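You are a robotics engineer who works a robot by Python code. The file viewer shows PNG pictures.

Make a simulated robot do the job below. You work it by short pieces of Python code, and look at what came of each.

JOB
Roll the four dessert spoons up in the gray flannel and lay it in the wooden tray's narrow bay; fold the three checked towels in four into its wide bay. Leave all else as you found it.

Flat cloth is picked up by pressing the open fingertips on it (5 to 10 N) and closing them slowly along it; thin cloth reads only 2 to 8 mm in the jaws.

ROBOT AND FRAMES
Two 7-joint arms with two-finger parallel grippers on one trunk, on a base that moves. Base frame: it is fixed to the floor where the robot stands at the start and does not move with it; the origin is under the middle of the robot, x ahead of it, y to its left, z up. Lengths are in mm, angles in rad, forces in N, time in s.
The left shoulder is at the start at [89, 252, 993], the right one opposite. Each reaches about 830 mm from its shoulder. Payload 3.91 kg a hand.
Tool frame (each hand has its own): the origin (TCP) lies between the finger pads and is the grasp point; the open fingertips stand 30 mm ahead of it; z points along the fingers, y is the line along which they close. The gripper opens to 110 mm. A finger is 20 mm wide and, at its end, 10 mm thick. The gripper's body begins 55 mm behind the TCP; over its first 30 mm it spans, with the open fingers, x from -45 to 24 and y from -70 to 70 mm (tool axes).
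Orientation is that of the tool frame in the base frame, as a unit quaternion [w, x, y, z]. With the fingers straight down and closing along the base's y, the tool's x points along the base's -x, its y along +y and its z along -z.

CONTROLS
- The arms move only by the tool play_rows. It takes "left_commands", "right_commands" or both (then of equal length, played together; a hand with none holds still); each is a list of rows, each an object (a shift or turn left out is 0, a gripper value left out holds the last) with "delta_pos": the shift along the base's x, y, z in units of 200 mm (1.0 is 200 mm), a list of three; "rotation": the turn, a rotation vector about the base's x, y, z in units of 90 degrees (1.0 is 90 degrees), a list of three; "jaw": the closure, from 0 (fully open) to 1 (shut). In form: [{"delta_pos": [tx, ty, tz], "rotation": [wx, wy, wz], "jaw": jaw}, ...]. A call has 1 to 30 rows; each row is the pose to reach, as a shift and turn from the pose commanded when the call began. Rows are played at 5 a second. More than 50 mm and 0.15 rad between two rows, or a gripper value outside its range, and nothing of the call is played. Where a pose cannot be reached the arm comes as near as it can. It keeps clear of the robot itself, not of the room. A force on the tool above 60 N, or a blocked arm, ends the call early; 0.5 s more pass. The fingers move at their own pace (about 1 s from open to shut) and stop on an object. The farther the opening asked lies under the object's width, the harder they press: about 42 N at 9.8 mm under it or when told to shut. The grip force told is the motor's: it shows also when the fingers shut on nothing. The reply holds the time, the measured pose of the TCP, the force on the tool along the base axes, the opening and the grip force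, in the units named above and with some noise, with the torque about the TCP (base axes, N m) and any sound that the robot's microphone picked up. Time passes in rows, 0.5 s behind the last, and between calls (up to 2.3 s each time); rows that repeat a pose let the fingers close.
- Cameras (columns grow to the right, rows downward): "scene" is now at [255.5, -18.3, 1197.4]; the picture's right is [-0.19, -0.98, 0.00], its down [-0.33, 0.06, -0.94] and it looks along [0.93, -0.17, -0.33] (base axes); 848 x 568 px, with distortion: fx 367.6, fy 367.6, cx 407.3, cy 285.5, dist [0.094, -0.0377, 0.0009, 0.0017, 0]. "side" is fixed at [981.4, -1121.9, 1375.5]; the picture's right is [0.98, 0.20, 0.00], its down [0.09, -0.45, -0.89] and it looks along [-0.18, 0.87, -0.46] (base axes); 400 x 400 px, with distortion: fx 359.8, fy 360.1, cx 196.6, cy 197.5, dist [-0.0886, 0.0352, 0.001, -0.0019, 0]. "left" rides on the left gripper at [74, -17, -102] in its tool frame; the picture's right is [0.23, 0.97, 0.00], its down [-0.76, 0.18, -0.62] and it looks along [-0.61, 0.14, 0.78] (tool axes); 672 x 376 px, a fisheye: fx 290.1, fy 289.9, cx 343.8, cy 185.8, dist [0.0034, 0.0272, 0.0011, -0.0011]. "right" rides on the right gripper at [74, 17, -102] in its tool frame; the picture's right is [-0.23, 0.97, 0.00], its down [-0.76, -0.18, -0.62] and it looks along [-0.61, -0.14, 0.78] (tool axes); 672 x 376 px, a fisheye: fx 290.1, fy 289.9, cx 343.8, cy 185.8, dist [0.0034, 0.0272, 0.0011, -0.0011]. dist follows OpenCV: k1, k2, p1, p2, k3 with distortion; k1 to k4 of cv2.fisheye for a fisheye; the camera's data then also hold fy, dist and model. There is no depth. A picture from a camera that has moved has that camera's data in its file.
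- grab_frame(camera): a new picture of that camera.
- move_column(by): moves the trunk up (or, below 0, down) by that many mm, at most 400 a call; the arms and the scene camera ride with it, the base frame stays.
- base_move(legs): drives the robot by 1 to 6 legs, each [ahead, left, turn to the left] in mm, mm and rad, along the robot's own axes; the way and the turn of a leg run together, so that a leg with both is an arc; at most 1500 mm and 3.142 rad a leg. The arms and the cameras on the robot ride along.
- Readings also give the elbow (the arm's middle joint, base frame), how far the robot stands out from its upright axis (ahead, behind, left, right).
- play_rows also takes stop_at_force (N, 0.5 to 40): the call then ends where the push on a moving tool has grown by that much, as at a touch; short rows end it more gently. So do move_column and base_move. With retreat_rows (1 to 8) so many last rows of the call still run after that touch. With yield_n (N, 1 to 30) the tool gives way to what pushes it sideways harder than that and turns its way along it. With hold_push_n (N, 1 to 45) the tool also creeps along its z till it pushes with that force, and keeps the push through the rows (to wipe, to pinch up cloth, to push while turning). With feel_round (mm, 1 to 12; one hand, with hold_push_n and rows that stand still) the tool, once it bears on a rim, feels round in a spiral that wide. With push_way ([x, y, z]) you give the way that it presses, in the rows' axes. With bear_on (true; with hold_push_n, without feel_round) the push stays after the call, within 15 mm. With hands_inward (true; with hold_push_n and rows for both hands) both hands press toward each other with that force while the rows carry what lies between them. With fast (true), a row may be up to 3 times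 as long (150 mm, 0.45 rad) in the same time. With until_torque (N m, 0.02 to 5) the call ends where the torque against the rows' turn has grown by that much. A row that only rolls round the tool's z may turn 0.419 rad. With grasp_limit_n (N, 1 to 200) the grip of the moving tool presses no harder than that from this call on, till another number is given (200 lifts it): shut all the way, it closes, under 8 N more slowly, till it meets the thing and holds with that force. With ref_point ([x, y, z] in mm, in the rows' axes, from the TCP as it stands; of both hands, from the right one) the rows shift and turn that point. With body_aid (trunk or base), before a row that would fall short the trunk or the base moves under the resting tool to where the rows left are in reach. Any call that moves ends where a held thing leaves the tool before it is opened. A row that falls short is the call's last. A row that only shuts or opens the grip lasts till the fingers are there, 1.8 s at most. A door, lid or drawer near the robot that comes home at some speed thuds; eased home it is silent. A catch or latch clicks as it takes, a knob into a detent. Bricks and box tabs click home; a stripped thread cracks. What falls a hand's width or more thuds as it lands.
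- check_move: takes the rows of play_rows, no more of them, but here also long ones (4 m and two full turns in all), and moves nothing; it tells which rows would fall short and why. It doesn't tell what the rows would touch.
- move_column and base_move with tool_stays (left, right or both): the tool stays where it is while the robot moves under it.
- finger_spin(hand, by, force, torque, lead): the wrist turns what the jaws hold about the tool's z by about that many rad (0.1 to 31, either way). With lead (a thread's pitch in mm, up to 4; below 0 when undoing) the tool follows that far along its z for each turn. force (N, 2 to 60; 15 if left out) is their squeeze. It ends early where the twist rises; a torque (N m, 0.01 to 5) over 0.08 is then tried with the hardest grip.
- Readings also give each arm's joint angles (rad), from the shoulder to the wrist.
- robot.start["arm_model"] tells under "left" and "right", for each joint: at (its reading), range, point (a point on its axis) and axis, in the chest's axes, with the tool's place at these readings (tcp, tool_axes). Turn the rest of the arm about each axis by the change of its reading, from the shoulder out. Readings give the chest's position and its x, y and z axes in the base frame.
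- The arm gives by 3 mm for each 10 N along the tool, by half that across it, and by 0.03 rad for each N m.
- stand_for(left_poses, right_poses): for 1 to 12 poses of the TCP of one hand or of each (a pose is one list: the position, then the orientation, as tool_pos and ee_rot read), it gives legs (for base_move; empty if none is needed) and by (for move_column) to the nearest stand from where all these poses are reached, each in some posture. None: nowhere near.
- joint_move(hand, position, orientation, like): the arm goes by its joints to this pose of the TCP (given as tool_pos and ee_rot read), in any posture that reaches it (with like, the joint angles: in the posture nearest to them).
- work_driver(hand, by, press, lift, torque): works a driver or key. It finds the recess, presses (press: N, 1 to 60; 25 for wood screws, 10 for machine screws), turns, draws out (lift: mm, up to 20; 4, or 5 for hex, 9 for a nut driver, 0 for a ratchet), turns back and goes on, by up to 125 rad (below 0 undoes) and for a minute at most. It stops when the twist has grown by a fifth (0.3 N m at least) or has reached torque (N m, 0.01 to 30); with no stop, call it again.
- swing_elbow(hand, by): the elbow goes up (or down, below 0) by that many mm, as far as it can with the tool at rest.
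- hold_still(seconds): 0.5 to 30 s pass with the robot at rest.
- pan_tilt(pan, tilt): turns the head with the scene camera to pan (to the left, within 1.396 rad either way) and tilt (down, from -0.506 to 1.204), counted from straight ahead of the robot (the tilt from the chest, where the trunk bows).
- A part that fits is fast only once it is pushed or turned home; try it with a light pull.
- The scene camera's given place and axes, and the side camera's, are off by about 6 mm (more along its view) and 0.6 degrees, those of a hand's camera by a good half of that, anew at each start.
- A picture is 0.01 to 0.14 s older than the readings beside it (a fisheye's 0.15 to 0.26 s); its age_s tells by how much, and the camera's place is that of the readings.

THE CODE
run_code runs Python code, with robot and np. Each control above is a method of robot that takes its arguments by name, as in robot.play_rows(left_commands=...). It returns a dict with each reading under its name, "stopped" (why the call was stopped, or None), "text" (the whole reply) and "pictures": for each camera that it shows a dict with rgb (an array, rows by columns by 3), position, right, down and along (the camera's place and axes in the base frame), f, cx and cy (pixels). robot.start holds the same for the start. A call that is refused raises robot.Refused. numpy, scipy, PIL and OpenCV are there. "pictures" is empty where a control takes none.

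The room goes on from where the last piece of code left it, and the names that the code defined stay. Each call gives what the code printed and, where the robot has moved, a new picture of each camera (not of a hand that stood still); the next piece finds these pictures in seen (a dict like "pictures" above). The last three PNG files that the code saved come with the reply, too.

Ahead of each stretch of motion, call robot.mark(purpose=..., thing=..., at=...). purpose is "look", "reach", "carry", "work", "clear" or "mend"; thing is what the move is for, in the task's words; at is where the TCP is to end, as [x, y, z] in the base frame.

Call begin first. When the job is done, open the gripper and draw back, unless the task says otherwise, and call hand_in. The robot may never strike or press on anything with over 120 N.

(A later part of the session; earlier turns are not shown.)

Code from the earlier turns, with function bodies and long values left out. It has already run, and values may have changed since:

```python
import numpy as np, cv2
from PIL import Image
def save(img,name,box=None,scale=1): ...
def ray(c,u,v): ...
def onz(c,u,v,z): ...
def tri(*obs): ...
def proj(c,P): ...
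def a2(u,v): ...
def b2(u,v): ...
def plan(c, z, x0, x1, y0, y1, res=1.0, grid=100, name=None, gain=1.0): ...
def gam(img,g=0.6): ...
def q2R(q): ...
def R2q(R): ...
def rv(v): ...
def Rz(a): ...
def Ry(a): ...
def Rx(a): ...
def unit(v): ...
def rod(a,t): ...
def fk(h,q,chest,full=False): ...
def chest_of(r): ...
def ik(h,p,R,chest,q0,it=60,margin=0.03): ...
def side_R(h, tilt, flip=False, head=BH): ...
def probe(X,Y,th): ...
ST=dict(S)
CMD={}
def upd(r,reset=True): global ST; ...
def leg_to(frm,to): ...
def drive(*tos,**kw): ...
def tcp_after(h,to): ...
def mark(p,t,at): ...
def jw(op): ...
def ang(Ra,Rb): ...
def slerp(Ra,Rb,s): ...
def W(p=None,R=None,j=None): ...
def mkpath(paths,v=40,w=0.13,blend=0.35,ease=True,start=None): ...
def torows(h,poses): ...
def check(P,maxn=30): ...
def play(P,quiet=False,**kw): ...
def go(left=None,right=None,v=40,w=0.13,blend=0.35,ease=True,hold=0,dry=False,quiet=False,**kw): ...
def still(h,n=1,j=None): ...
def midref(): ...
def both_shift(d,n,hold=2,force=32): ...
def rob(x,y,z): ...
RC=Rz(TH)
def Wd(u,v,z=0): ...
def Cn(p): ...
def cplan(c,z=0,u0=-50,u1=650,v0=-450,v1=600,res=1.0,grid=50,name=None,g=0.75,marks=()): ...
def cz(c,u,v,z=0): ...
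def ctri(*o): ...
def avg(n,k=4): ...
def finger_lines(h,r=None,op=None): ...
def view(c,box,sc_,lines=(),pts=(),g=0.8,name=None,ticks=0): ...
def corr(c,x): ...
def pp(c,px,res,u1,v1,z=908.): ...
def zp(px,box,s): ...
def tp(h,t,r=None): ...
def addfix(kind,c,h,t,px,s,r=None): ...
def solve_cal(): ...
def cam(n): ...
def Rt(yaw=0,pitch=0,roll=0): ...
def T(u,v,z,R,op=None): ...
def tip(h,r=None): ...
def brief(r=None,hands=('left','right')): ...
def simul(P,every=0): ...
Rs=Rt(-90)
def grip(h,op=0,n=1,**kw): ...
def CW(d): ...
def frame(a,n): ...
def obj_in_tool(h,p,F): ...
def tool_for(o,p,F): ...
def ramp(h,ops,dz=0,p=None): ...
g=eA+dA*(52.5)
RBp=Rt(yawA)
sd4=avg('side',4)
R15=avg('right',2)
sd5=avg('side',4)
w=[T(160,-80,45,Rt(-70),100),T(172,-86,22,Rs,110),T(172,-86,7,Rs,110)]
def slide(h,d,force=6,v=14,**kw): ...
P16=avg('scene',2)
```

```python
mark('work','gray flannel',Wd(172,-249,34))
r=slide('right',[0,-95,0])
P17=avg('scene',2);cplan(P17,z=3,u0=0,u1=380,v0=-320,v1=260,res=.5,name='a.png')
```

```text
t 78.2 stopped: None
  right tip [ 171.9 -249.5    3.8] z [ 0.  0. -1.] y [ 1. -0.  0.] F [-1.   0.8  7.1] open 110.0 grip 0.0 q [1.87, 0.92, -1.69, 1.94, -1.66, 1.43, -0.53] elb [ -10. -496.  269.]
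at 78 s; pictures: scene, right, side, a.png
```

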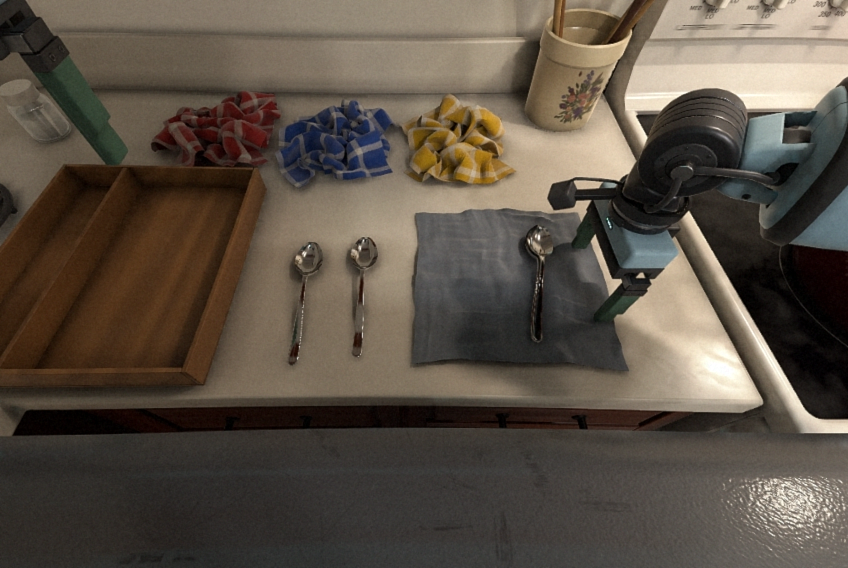

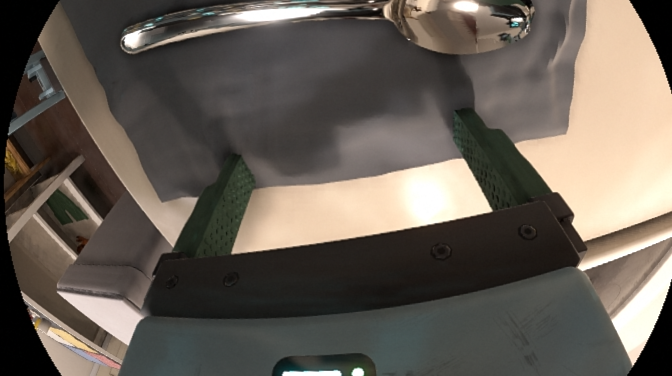

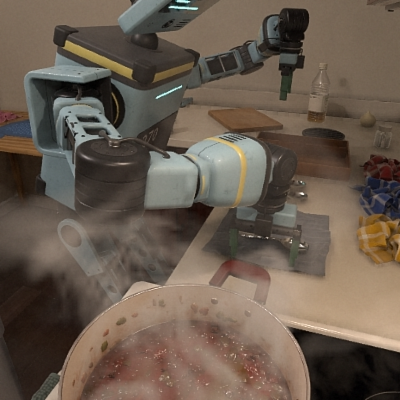

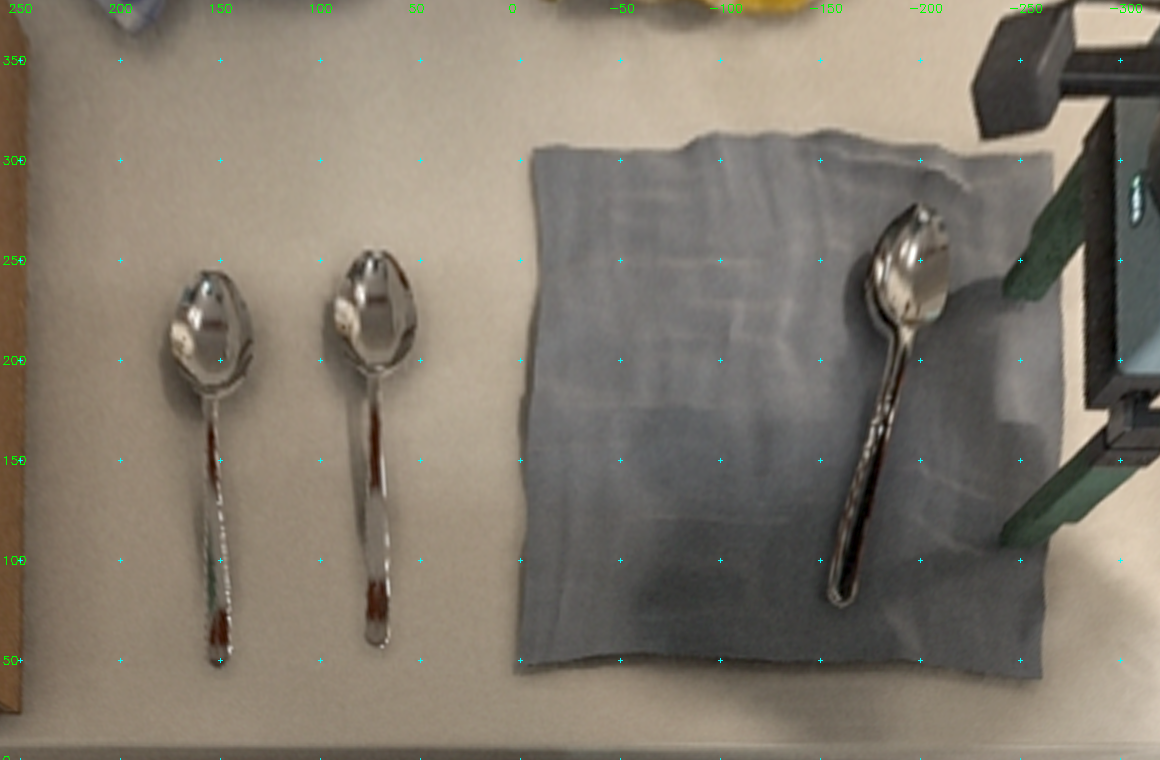

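```python
def pl2(px,z,z0=3,c=None,res=.5,u1=380,v1=260):
    c=c or P17;return cz(c,*proj(c,Wd(u1-px[1]*res,v1-px[0]*res,z0))[0],z)
eC,bC=pl2((219,666),3),pl2((212,334),15);eD,bD=pl2((378,647),3),pl2((375,313),15);eS,bS=pl2((844,606),8),pl2((912,265),22)
print(eC,bC,eD,bD,eS,bS)
def axis(e,b): 
    d=unit([b[0]-e[0],b[1]-e[1],0]);return d,np.degrees(np.arctan2(d[1],d[0]))
dD,yD=axis(eD,bD);dC,yC=axis(eC,bC);dS,yS=axis(eS,bS);print(yD,yC,yS)
gD=eD+dD*52.5;gC=eC+dC*52.5;gS=eS+dS*52.5
wr=[T(174,-252,40,Rs,100),T(240,-290,80,Rt(-30),50),T(270,-295,80,Rt(0),36)]
wl=[T(125,220,190,Rt(yD),80),T(gD[0],gD[1],60,Rt(yD),40),T(gD[0],gD[1],11,Rt(yD),36)]
P=go(wl,wr,dry=True)
Pt=mkpath({'left':[T(gS[0],gS[1],15,Rt(yS)),T(62,-250,3,Rt(0))]},start={'left':P['left'][-1]});check({'left':P['left']+Pt['left']});simul({'left':P['left']+Pt['left']})
```

```text
[ 47.  150.5   3. ] [203.9 150.   15. ] [56.5 71.   3. ] [214.1  70.7  15. ] [  74.8 -160.1    8. ] [ 231.6 -187.3   22. ]
-0.10906543840581905 -0.1825863147282082 -9.841131759634393
check 16 rows: every row is in reach
 sim left worst 0.3 q end [1.74, 0.47, -1.54, 2.01, -1.74, 1.59, -1.6] elbow end [ 71. 377. 229.] elbow box [-29. 377. 229.] [ 73. 515. 325.]
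 sim right worst 0.4 q end [1.98, 0.81, -1.61, 1.51, -1.53, 1.57, -2.44] elbow end [  16. -470.  298.] elbow box [ -11. -498.  272.] [  16. -470.  299.]
check 26 rows: left hand would fall short: row 24, 25, 26 (row 24: the arm would meet the robot's body; short by 35.0 mm and 0.052 rad; no clear posture reaches the last pose from here; it does with the base 0.0 mm ahead and -100.0 to the left; it does with the tool turned by [-0.524, 0.07, 0.0] rad about the base axes; with body_aid the robot looks for a place from which the rows are in reach)
 sim left worst 72.8 q end [1.57, -0.37, -1.41, 1.24, -1.98, 1.69, -1.48] elbow end [ 48. 106. 186.] elbow box [-29. 106. 186.] [ 94. 515. 325.]
at 78 s; pictures: scene, side
```

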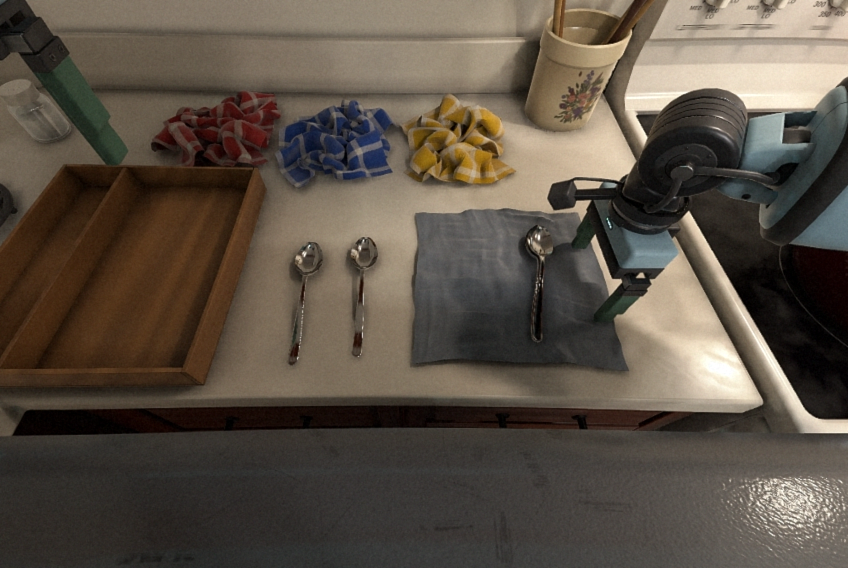

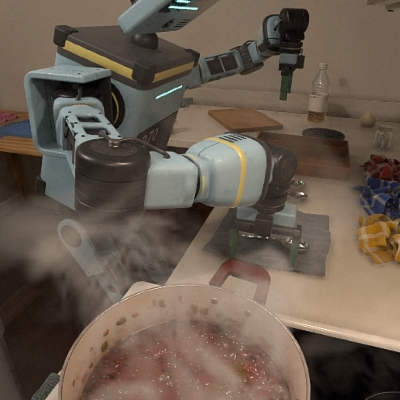

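```python
wr=[T(174,-250,40,Rs,100),T(230,-225,80,Rt(-40),60),T(270,-200,85,Rt(0),36)]
wl=[T(130,280,230,Rt(yD),100),T(118,215,130,Rt(yD),60),T(gD[0],gD[1]+100,60,Rt(yD),38)]
mark('reach','dessert spoon',Wd(gD[0],gD[1],90))
r=go(wl,wr)
b=ST['robot x, y, heading'];d=CW([0,-100,0])
r=drive([b[0]+d[0],b[1]+d[1],b[2]]);print(Cn([*ST['robot x, y, heading'][:2],0]))
L18=avg('left',2);P18=avg('scene',2)
cplan(L18,z=6,u0=20,u1=280,v0=-50,v1=220,res=.3,grid=20,name='a.png')
cplan(P18,z=3,u0=0,u1=380,v0=-320,v1=260,res=.5,name='b.png')
view(P18,(230,230,380,380),6,finger_lines('left'),name='c.png')
```

```text
t 82.0 stopped: None
  left tip [108.5 170.4  60.3] z [ 0.  0. -1.] y [0. 1. 0.] F [ 0.3 -0.2  0.3] open 37.1 grip 0.0 q [1.88, 0.78, -1.54, 2.17, -1.59, 1.59, -1.76] elb [ 22. 467. 274.]
  right tip [ 269.6 -201.6   82.2] z [-0. -0. -1.] y [-0.01  1.   -0.  ] F [-0.6 -0.4  0.4] open 37.8 grip 0.1 q [1.97, 0.62, -1.58, 1.51, -1.53, 1.58, -2.26] elb [  52. -421.  297.]
base [559.4, -291.0, -0.119] chest [585.9, -294.1, 1203.2] [600.0, 280.0, 530.0, 490.0]
t 83.8 stopped: None
  left tip [108.9  71.1  60.3] z [ 0.  0. -1.] y [0. 1. 0.] F [ 0.2 -0.6  0.5] open 37.1 grip 0.1 q [1.88, 0.78, -1.54, 2.16, -1.6, 1.59, -1.76] elb [ 22. 368. 275.]
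  right tip [ 269.9 -301.3   82.4] z [-0. -0. -1.] y [-0.01  1.   -0.  ] F [-0.6 -1.   0.3] open 34.7 grip 0.1 q [1.97, 0.62, -1.6, 1.51, -1.53, 1.58, -2.26] elb [  52. -518.  301.]
[-280.77308809  -97.89705309 -910.        ]
at 84 s; pictures: scene, right, left, side, a.png, b.png, c.png
```

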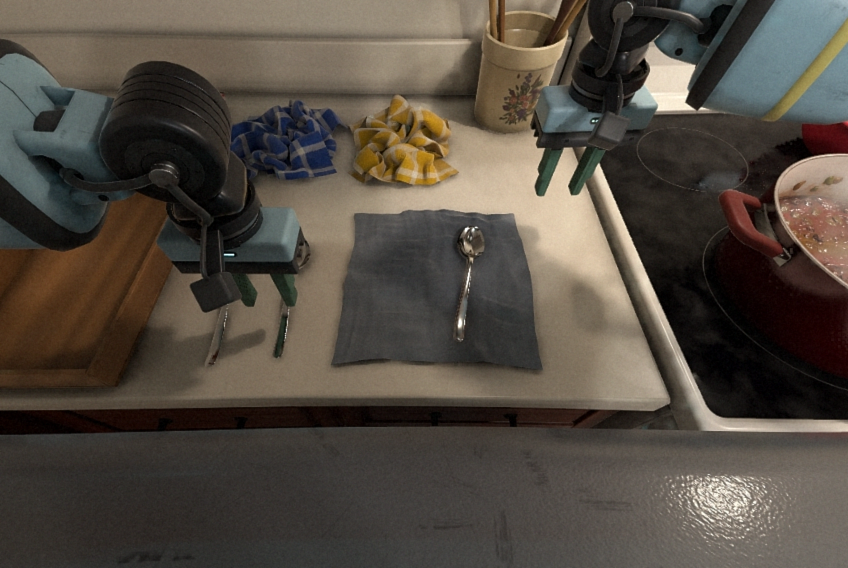

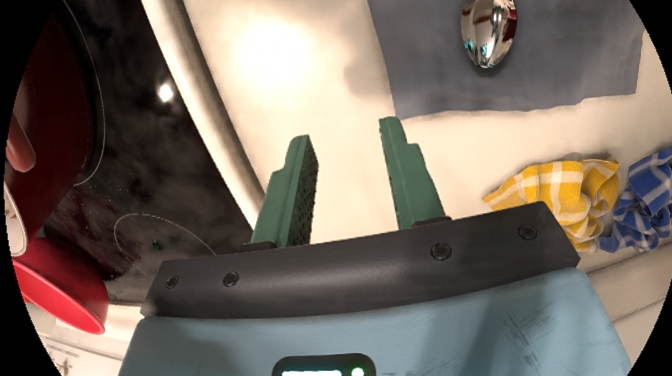

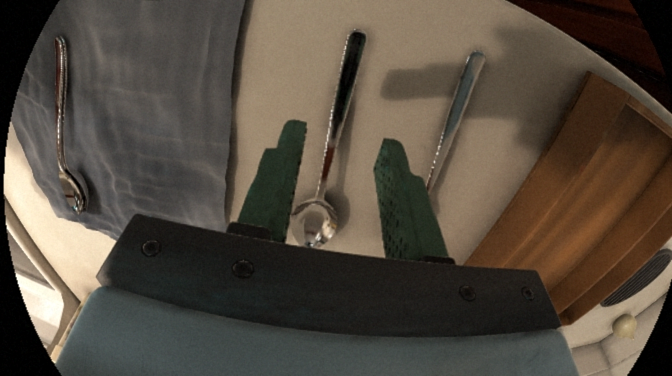

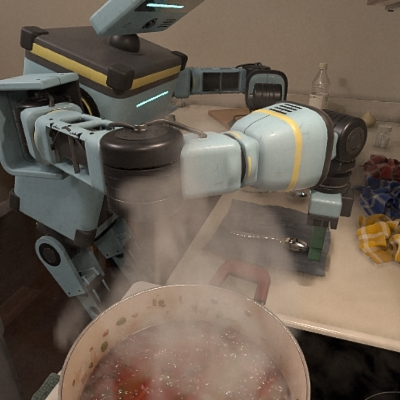

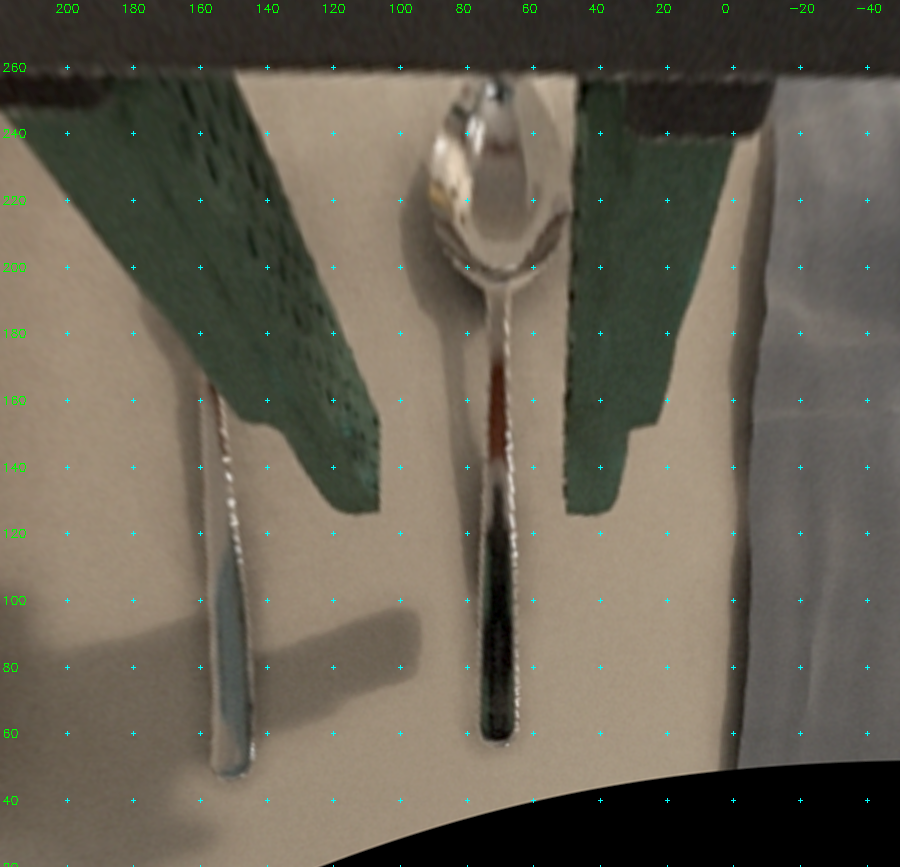

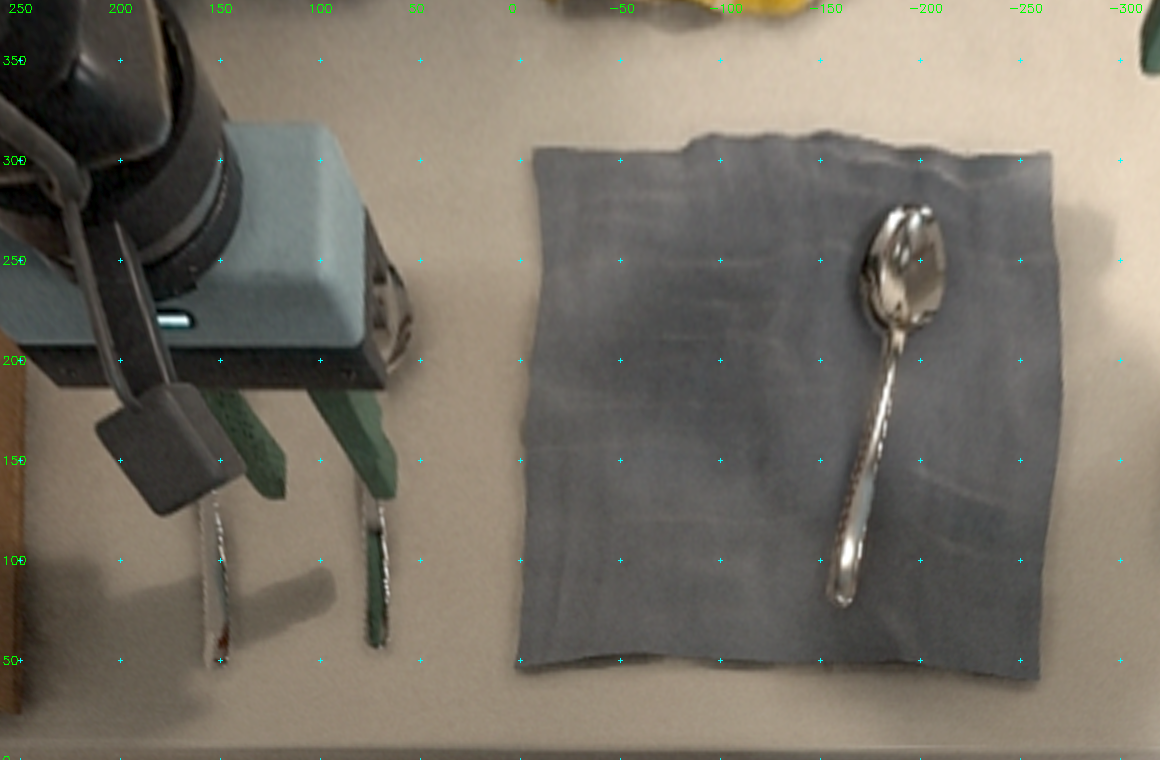

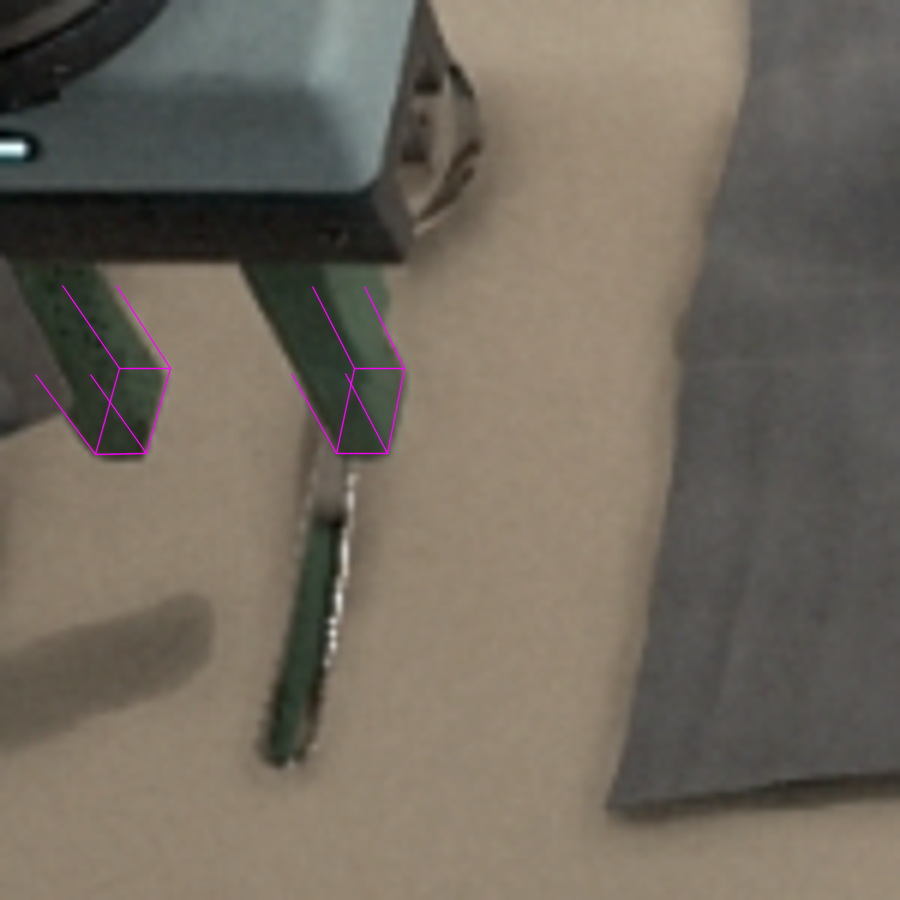

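```python
def touch(h,depth,step=2.0,force=2.0,back=1.0):
    p,R=CMD[h];n=int(np.ceil(depth/step))
    rows=[{'delta_pos':[0,0,-(i+1)*step/200]} for i in range(n)]
    kw={}
    if back: rows.append({'delta_pos':[0,0,(-n*step+back)/200]});kw['retreat_rows']=1
    r=upd(robot.play_rows(**{h+'_commands':rows},stop_at_force=force,**kw));brief(r,(h,));return r
mark('reach','dessert spoon',Wd(gD[0],70.7,33))
r=go(left=[T(gD[0],70.7,11,Rt(0),38)],v=25)
r=touch('left',12,back=1.5)
```

```text
t 84.8 stopped: None
  left tip [108.8  70.6  10.5] z [-0.  0. -1.] y [0. 1. 0.] F [ 0.2 -0.3  0. ] open 37.1 grip 0.1 q [1.78, 0.77, -1.6, 2.15, -1.72, 1.52, -1.77] elb [ 21. 365. 250.]
t 86.9 stopped: None
  left tip [109.   70.6   3.9] z [-0.  0. -1.] y [0. 1. 0.] F [ 0.2 -0.6  0.5] open 37.1 grip 0.1 q [1.77, 0.77, -1.6, 2.14, -1.74, 1.52, -1.77] elb [ 21. 365. 246.]
  >> a touch in row 6; it went on from row 7
at 87 s; pictures: scene, left, side
```

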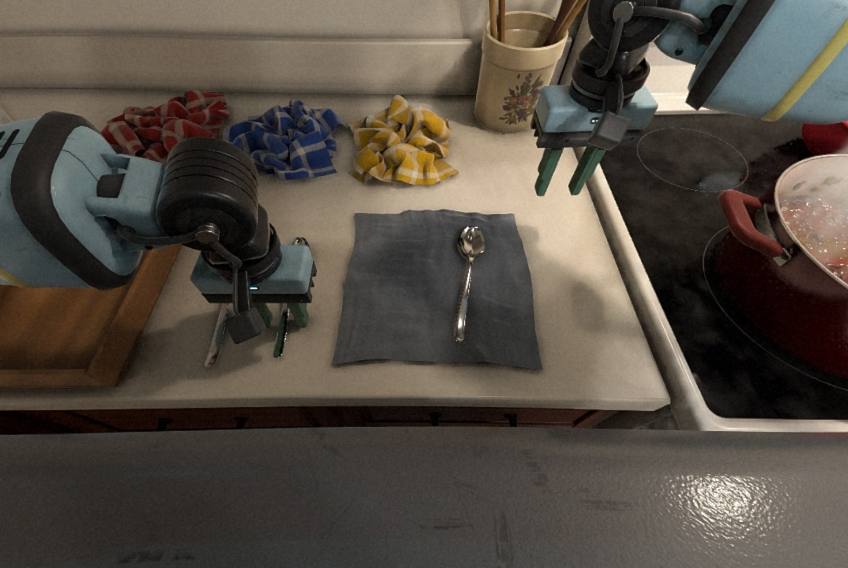

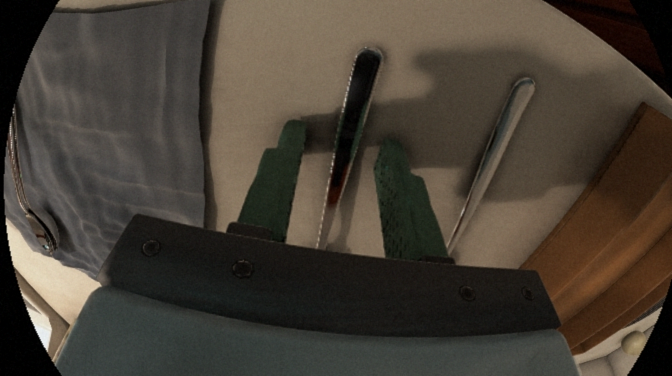

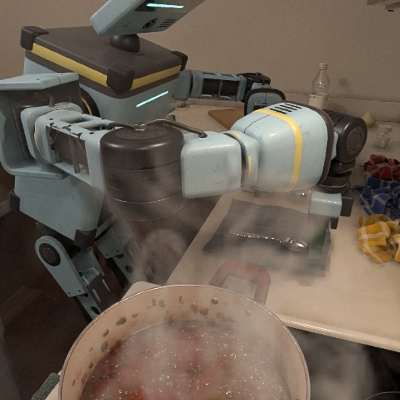

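```python
eS=cz(P18,*proj(P18,Wd(380-607*.5,260-841*.5,3))[0],9);bS=cz(P18,*proj(P18,Wd(380-266*.5,260-909*.5,3))[0],23);dS,yS=axis(eS,bS);gS=eS+dS*52.5;print(eS,bS,yS,gS)
r=play({'left':ramp('left',[30,24,19,15,11,8,5,5],dz=-0.3)},grasp_limit_n=18)
assert 7<ST['left_opening']<13
mark('carry','dessert spoon',Wd(gS[0],gS[1],58))
w=[T(gD[0],68,45,Rt(0)),T(gS[0],gS[1]+25,55,Rt(yS)),T(gS[0],gS[1],28,Rt(yS))]
r=go(left=w,hold=1)
L19=avg('left',2);P19=avg('scene',2);sd4=avg('side',4)
view(L19,(250,0,450,250),4,name='a.png');view(P19,(380,200,560,380),5,name='b.png');view(sd4,(220,205,330,275),9,name='c.png')
```

```text
[  73.8 -159.6    9. ] [ 230.2 -189.9   23. ] -10.964313965614462 [ 125.3416564  -169.58537205    9.        ]
t 89.3 stopped: None
  left tip [109.   71.4   3.9] z [-0.  0. -1.] y [-0.  1.  0.] F [ 0.2 -0.5  0.2] open 10.1 grip 18.3 q [1.77, 0.78, -1.6, 2.14, -1.74, 1.52, -1.76] elb [ 21. 366. 246.]
t 91.6 stopped: None
  left tip [ 125.1 -169.4   28.4] z [-0. -0. -1.] y [ 0.18  0.98 -0.  ] F [ 0.2 -0.4 -0.2] open 10.1 grip 18.0 q [1.82, 0.04, -1.58, 1.61, -1.67, 1.56, -1.75] elb [ 96. 138. 254.]
at 92 s; pictures: scene, left, side, a.png, b.png, c.png
```

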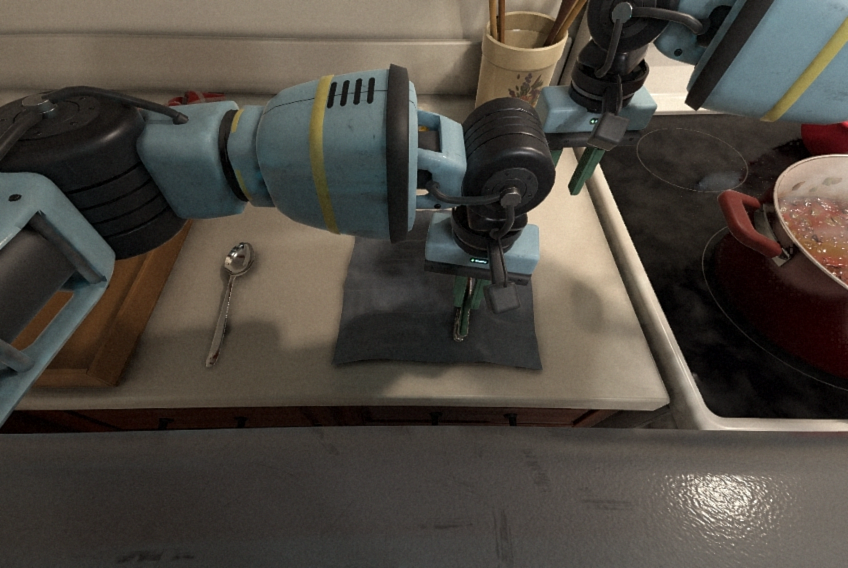

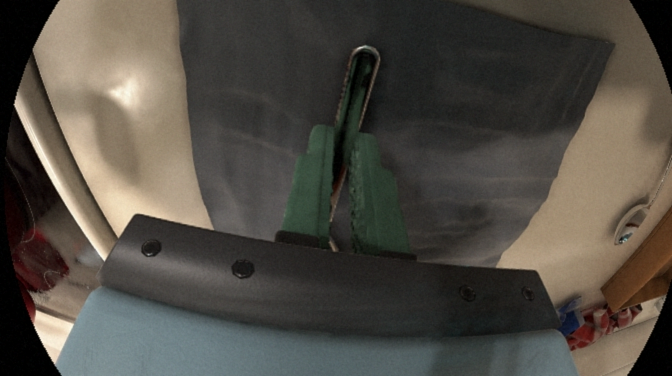

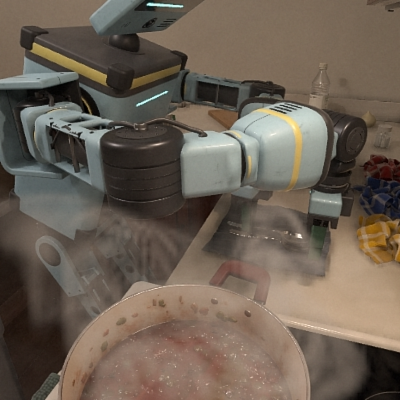

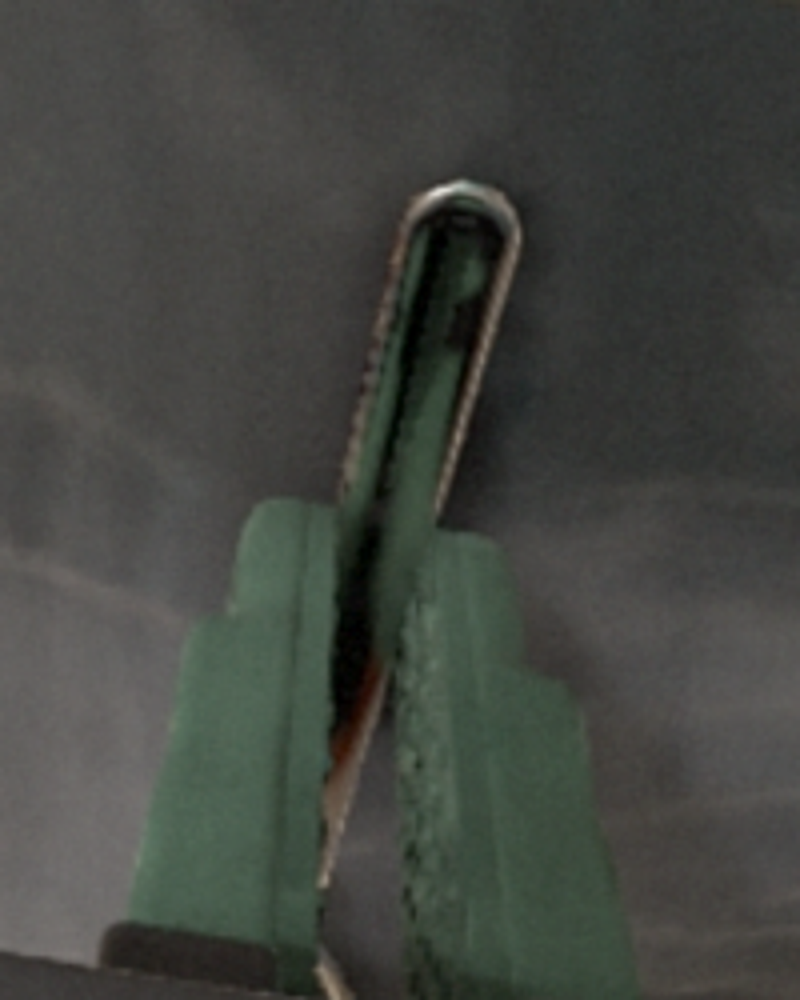

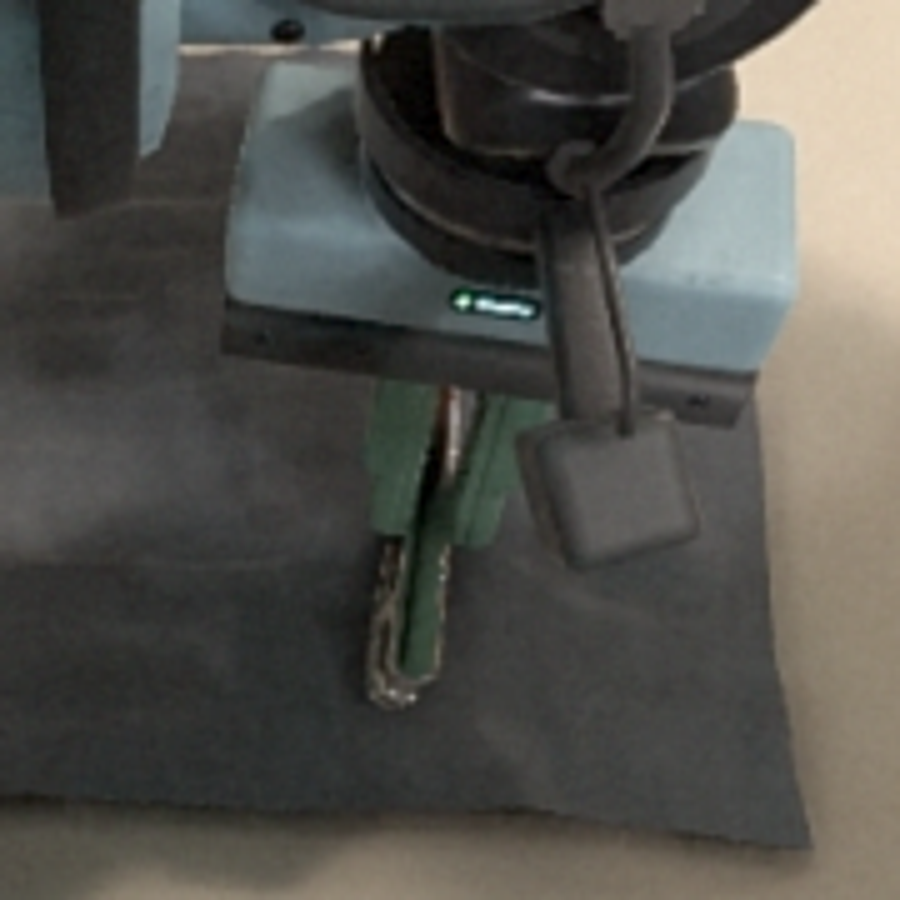

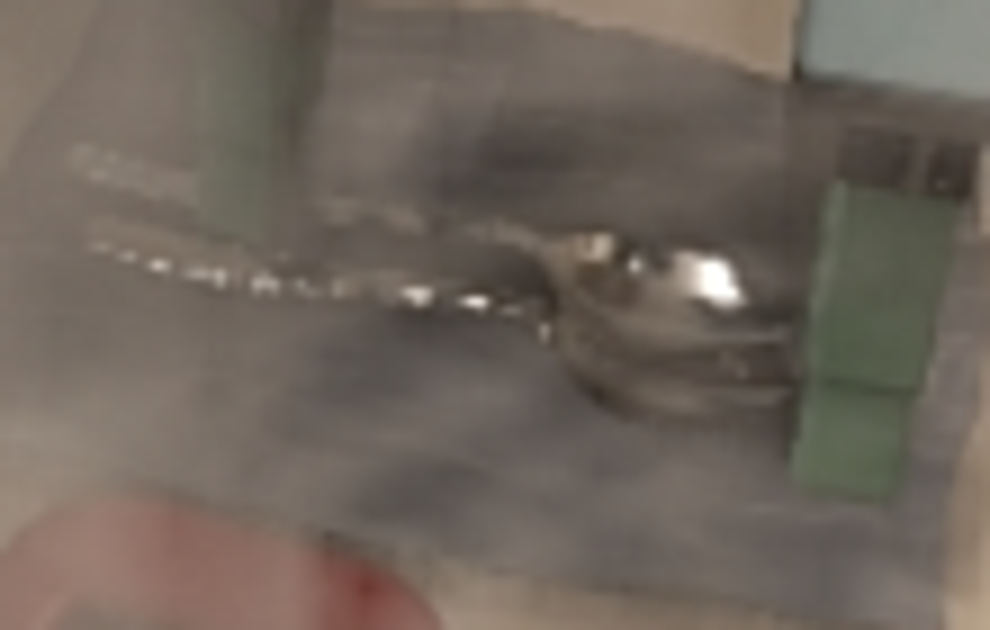

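```python
gS2=gS+[2,2,0]
mark('carry','dessert spoon',Wd(gS2[0],gS2[1],46.5))
r=go(left=[T(gS2[0],gS2[1],16.5,Rt(yS))],v=8)
mark('clear','dessert spoon',Wd(gS2[0],gS2[1],75))
r=grip('left',22,1,quiet=True)
mark('reach','dessert spoon',Wd(gC[0],150.3,34))
r=go(left=[T(gS2[0],gS2[1],50,Rt(yS),26),T(gC[0],135,55,Rt(0),38),T(gC[0],150.3,25,Rt(0)),T(gC[0],150.3,3.8,Rt(0))],hold=1)
P20=avg('scene',2);L20=avg('left',2);R20=avg('right',2)
view(P20,(380,200,560,380),5,name='a.png');view(R20,(400,0,580,110),6,name='b.png')
```

```text
t 92.4 stopped: None
  left tip [ 127.4 -167.1   17.4] z [-0. -0. -1.] y [ 0.18  0.98 -0.  ] F [ 0.1 -0.5  0.5] open 10.1 grip 18.5 q [1.8, 0.05, -1.59, 1.61, -1.68, 1.54, -1.76] elb [ 95. 141. 248.]
t 95.8 stopped: None
  left tip [ 99.2 151.    4.5] z [ 0.  0. -1.] y [-0.01  1.    0.  ] F [ 0.  -0.4  0.4] open 36.2 grip 0.1 q [1.74, 1.03, -1.57, 2.22, -1.74, 1.5, -1.94] elb [-41. 424. 250.]
at 96 s; pictures: scene, left, side, a.png, b.png
```

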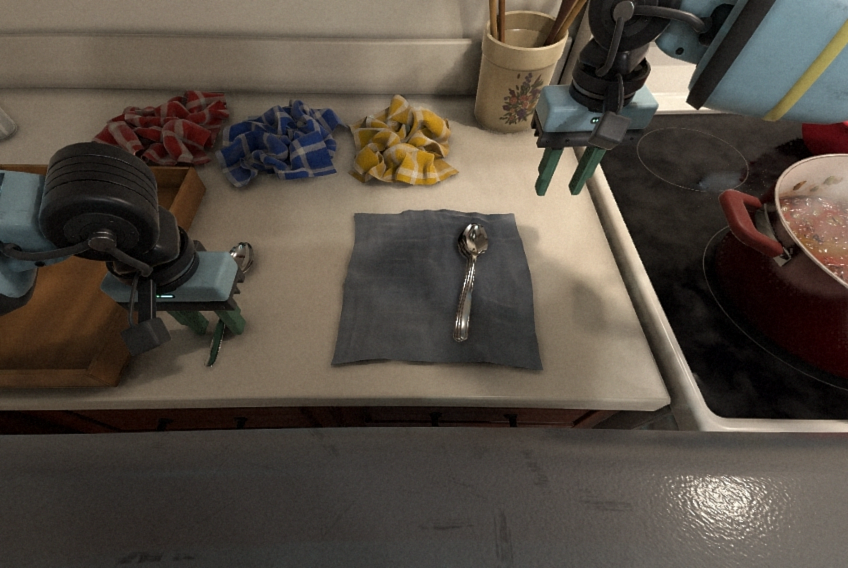

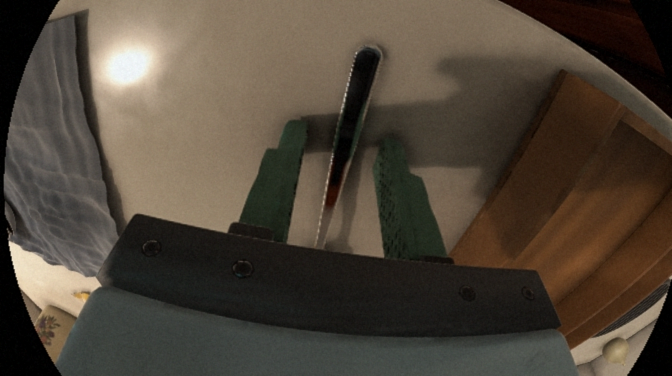

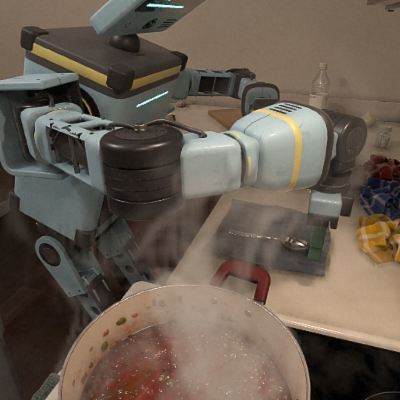

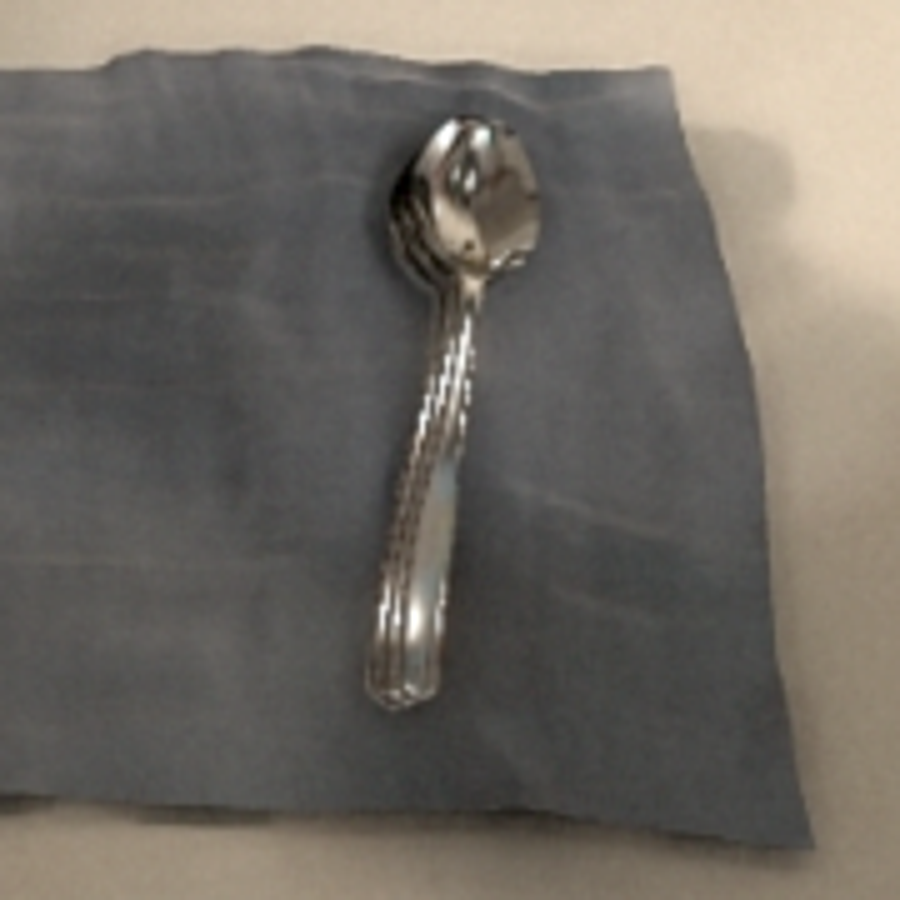

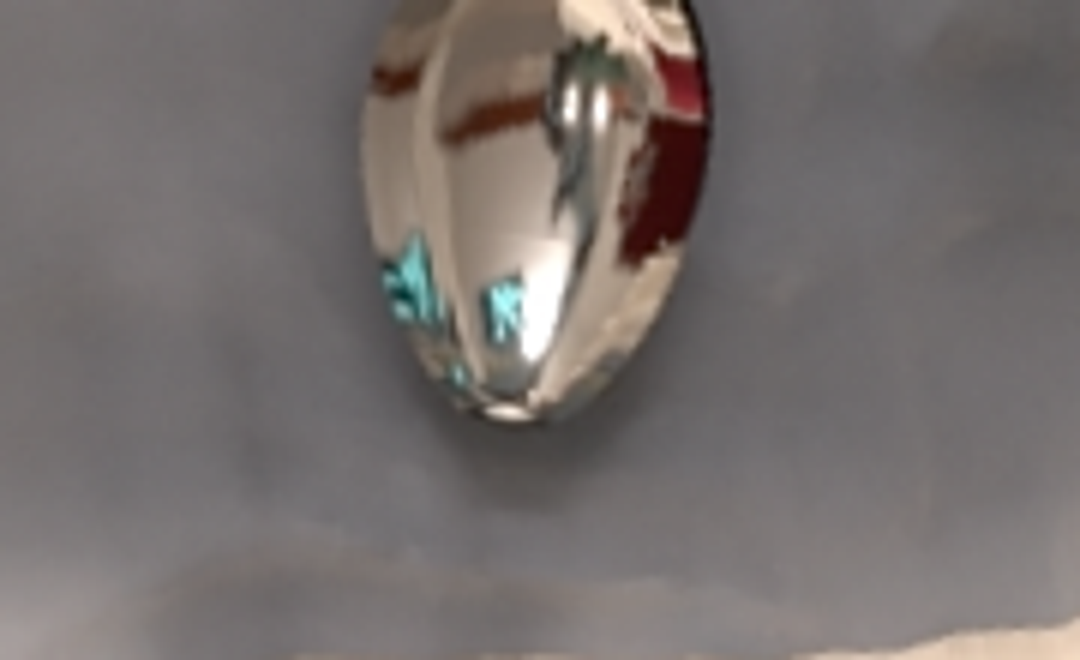

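```python
r=play({'left':ramp('left',[30,24,19,15,11,8,5,5],dz=-0.2)},grasp_limit_n=18)
a_=lambda *p:(P20,*zp(p,(380,200),5));b_=lambda *p:(R20,*zp(p,(400,0),6))
print('tip',ctri(a_(470,114),b_(510,422)),'right rim',ctri(a_(542,195),b_(360,130)),'left rim',ctri(a_(410,195),b_(712,80)))
print('end',cz(*a_(417,699),11),cz(*a_(392,711),5),'neck',cz(*a_(472,280),25),cz(*a_(440,292),18))
```

```text
t 97.7 stopped: None
  left tip [ 99.3 150.9   4.3] z [ 0.  0. -1.] y [-0.  1.  0.] F [ 0.  -0.4  0.4] open 10.1 grip 18.8 q [1.74, 1.03, -1.57, 2.22, -1.74, 1.5, -1.94] elb [-41. 424. 250.]
tip (array([ 266.7, -196.7,   19.5]), [2.2, 2.2]) right rim (array([ 229.4, -214.6,   24.3]), [3.2, 3.2]) left rim (array([ 225.1, -174.2,   30. ]), [2.7, 2.7])
end [  76.  -164.5   11. ] [  75.3 -158.8    5. ] neck [ 200.3 -188.9   25. ] [ 201.4 -180.9   18. ]
at 98 s; pictures: scene, left, side
```

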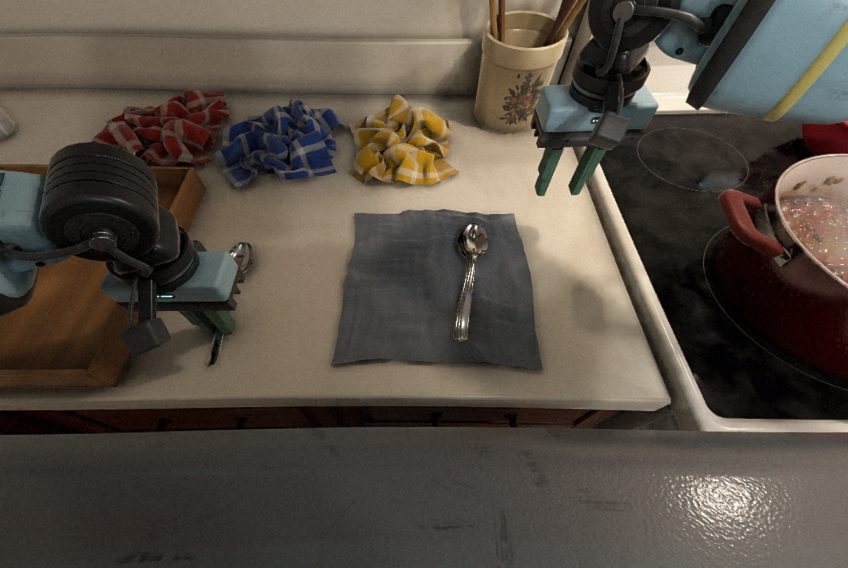

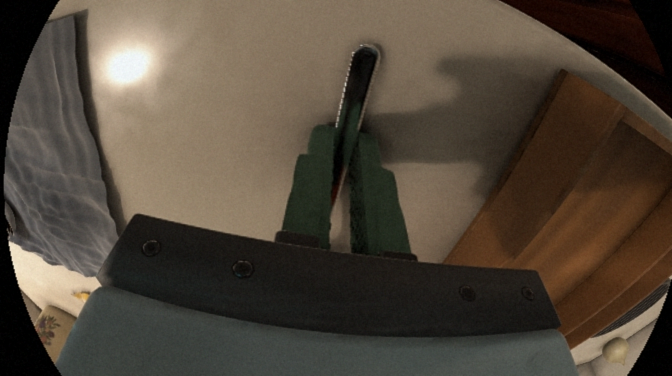

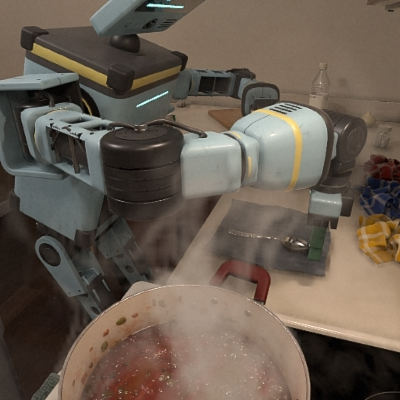

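```python
yS=-10.2;gS=np.array([128,-171,0.])
mark('carry','dessert spoon',Wd(gS[0],gS[1],50))
w=[T(gC[0],147,45,Rt(0)),T(gS[0],gS[1]+25,58,Rt(yS)),T(gS[0],gS[1],34,Rt(yS))]
P=mkpath({'left':w});P['left']+=[T(gS[0],gS[1],z,Rt(yS),5) for z in (27,22,20,20)]
r=play(P)
mark('clear','dessert spoon',Wd(gS[0],gS[1],80))
r=grip('left',22,1,quiet=True)
r=go(left=[T(gS[0],gS[1],50,Rt(yS),26),T(66,-232,45,Rt(0),34)],v=30,hold=1)
P21=avg('scene',2);L21=avg('left',2);R21=avg('right',2);sd4=avg('side',4)
view(R21,(300,0,660,160),3.5,name='a.png');view(L21,(200,0,620,260),3,name='b.png');view(sd4,(200,195,340,285),8,name='c.png')
```

```text
t 100.8 stopped: None
  left tip [ 127.9 -170.6   20.9] z [ 0. -0. -1.] y [0.17 0.99 0.  ] F [ 0.1 -0.6  0.5] open 10.1 grip 19.6 q [1.81, 0.04, -1.59, 1.6, -1.68, 1.56, -1.74] elb [ 96. 137. 249.]
t 102.9 stopped: None
  left tip [  66.4 -230.9   45.2] z [ 0.  0. -1.] y [-0.  1.  0.] F [ 0.3 -0.3  0.2] open 34.4 grip 0.1 q [1.84, -0.14, -1.56, 1.6, -1.65, 1.6, -1.4] elb [ 88.  77. 259.]
at 103 s; pictures: scene, left, side, a.png, b.png, c.png
```

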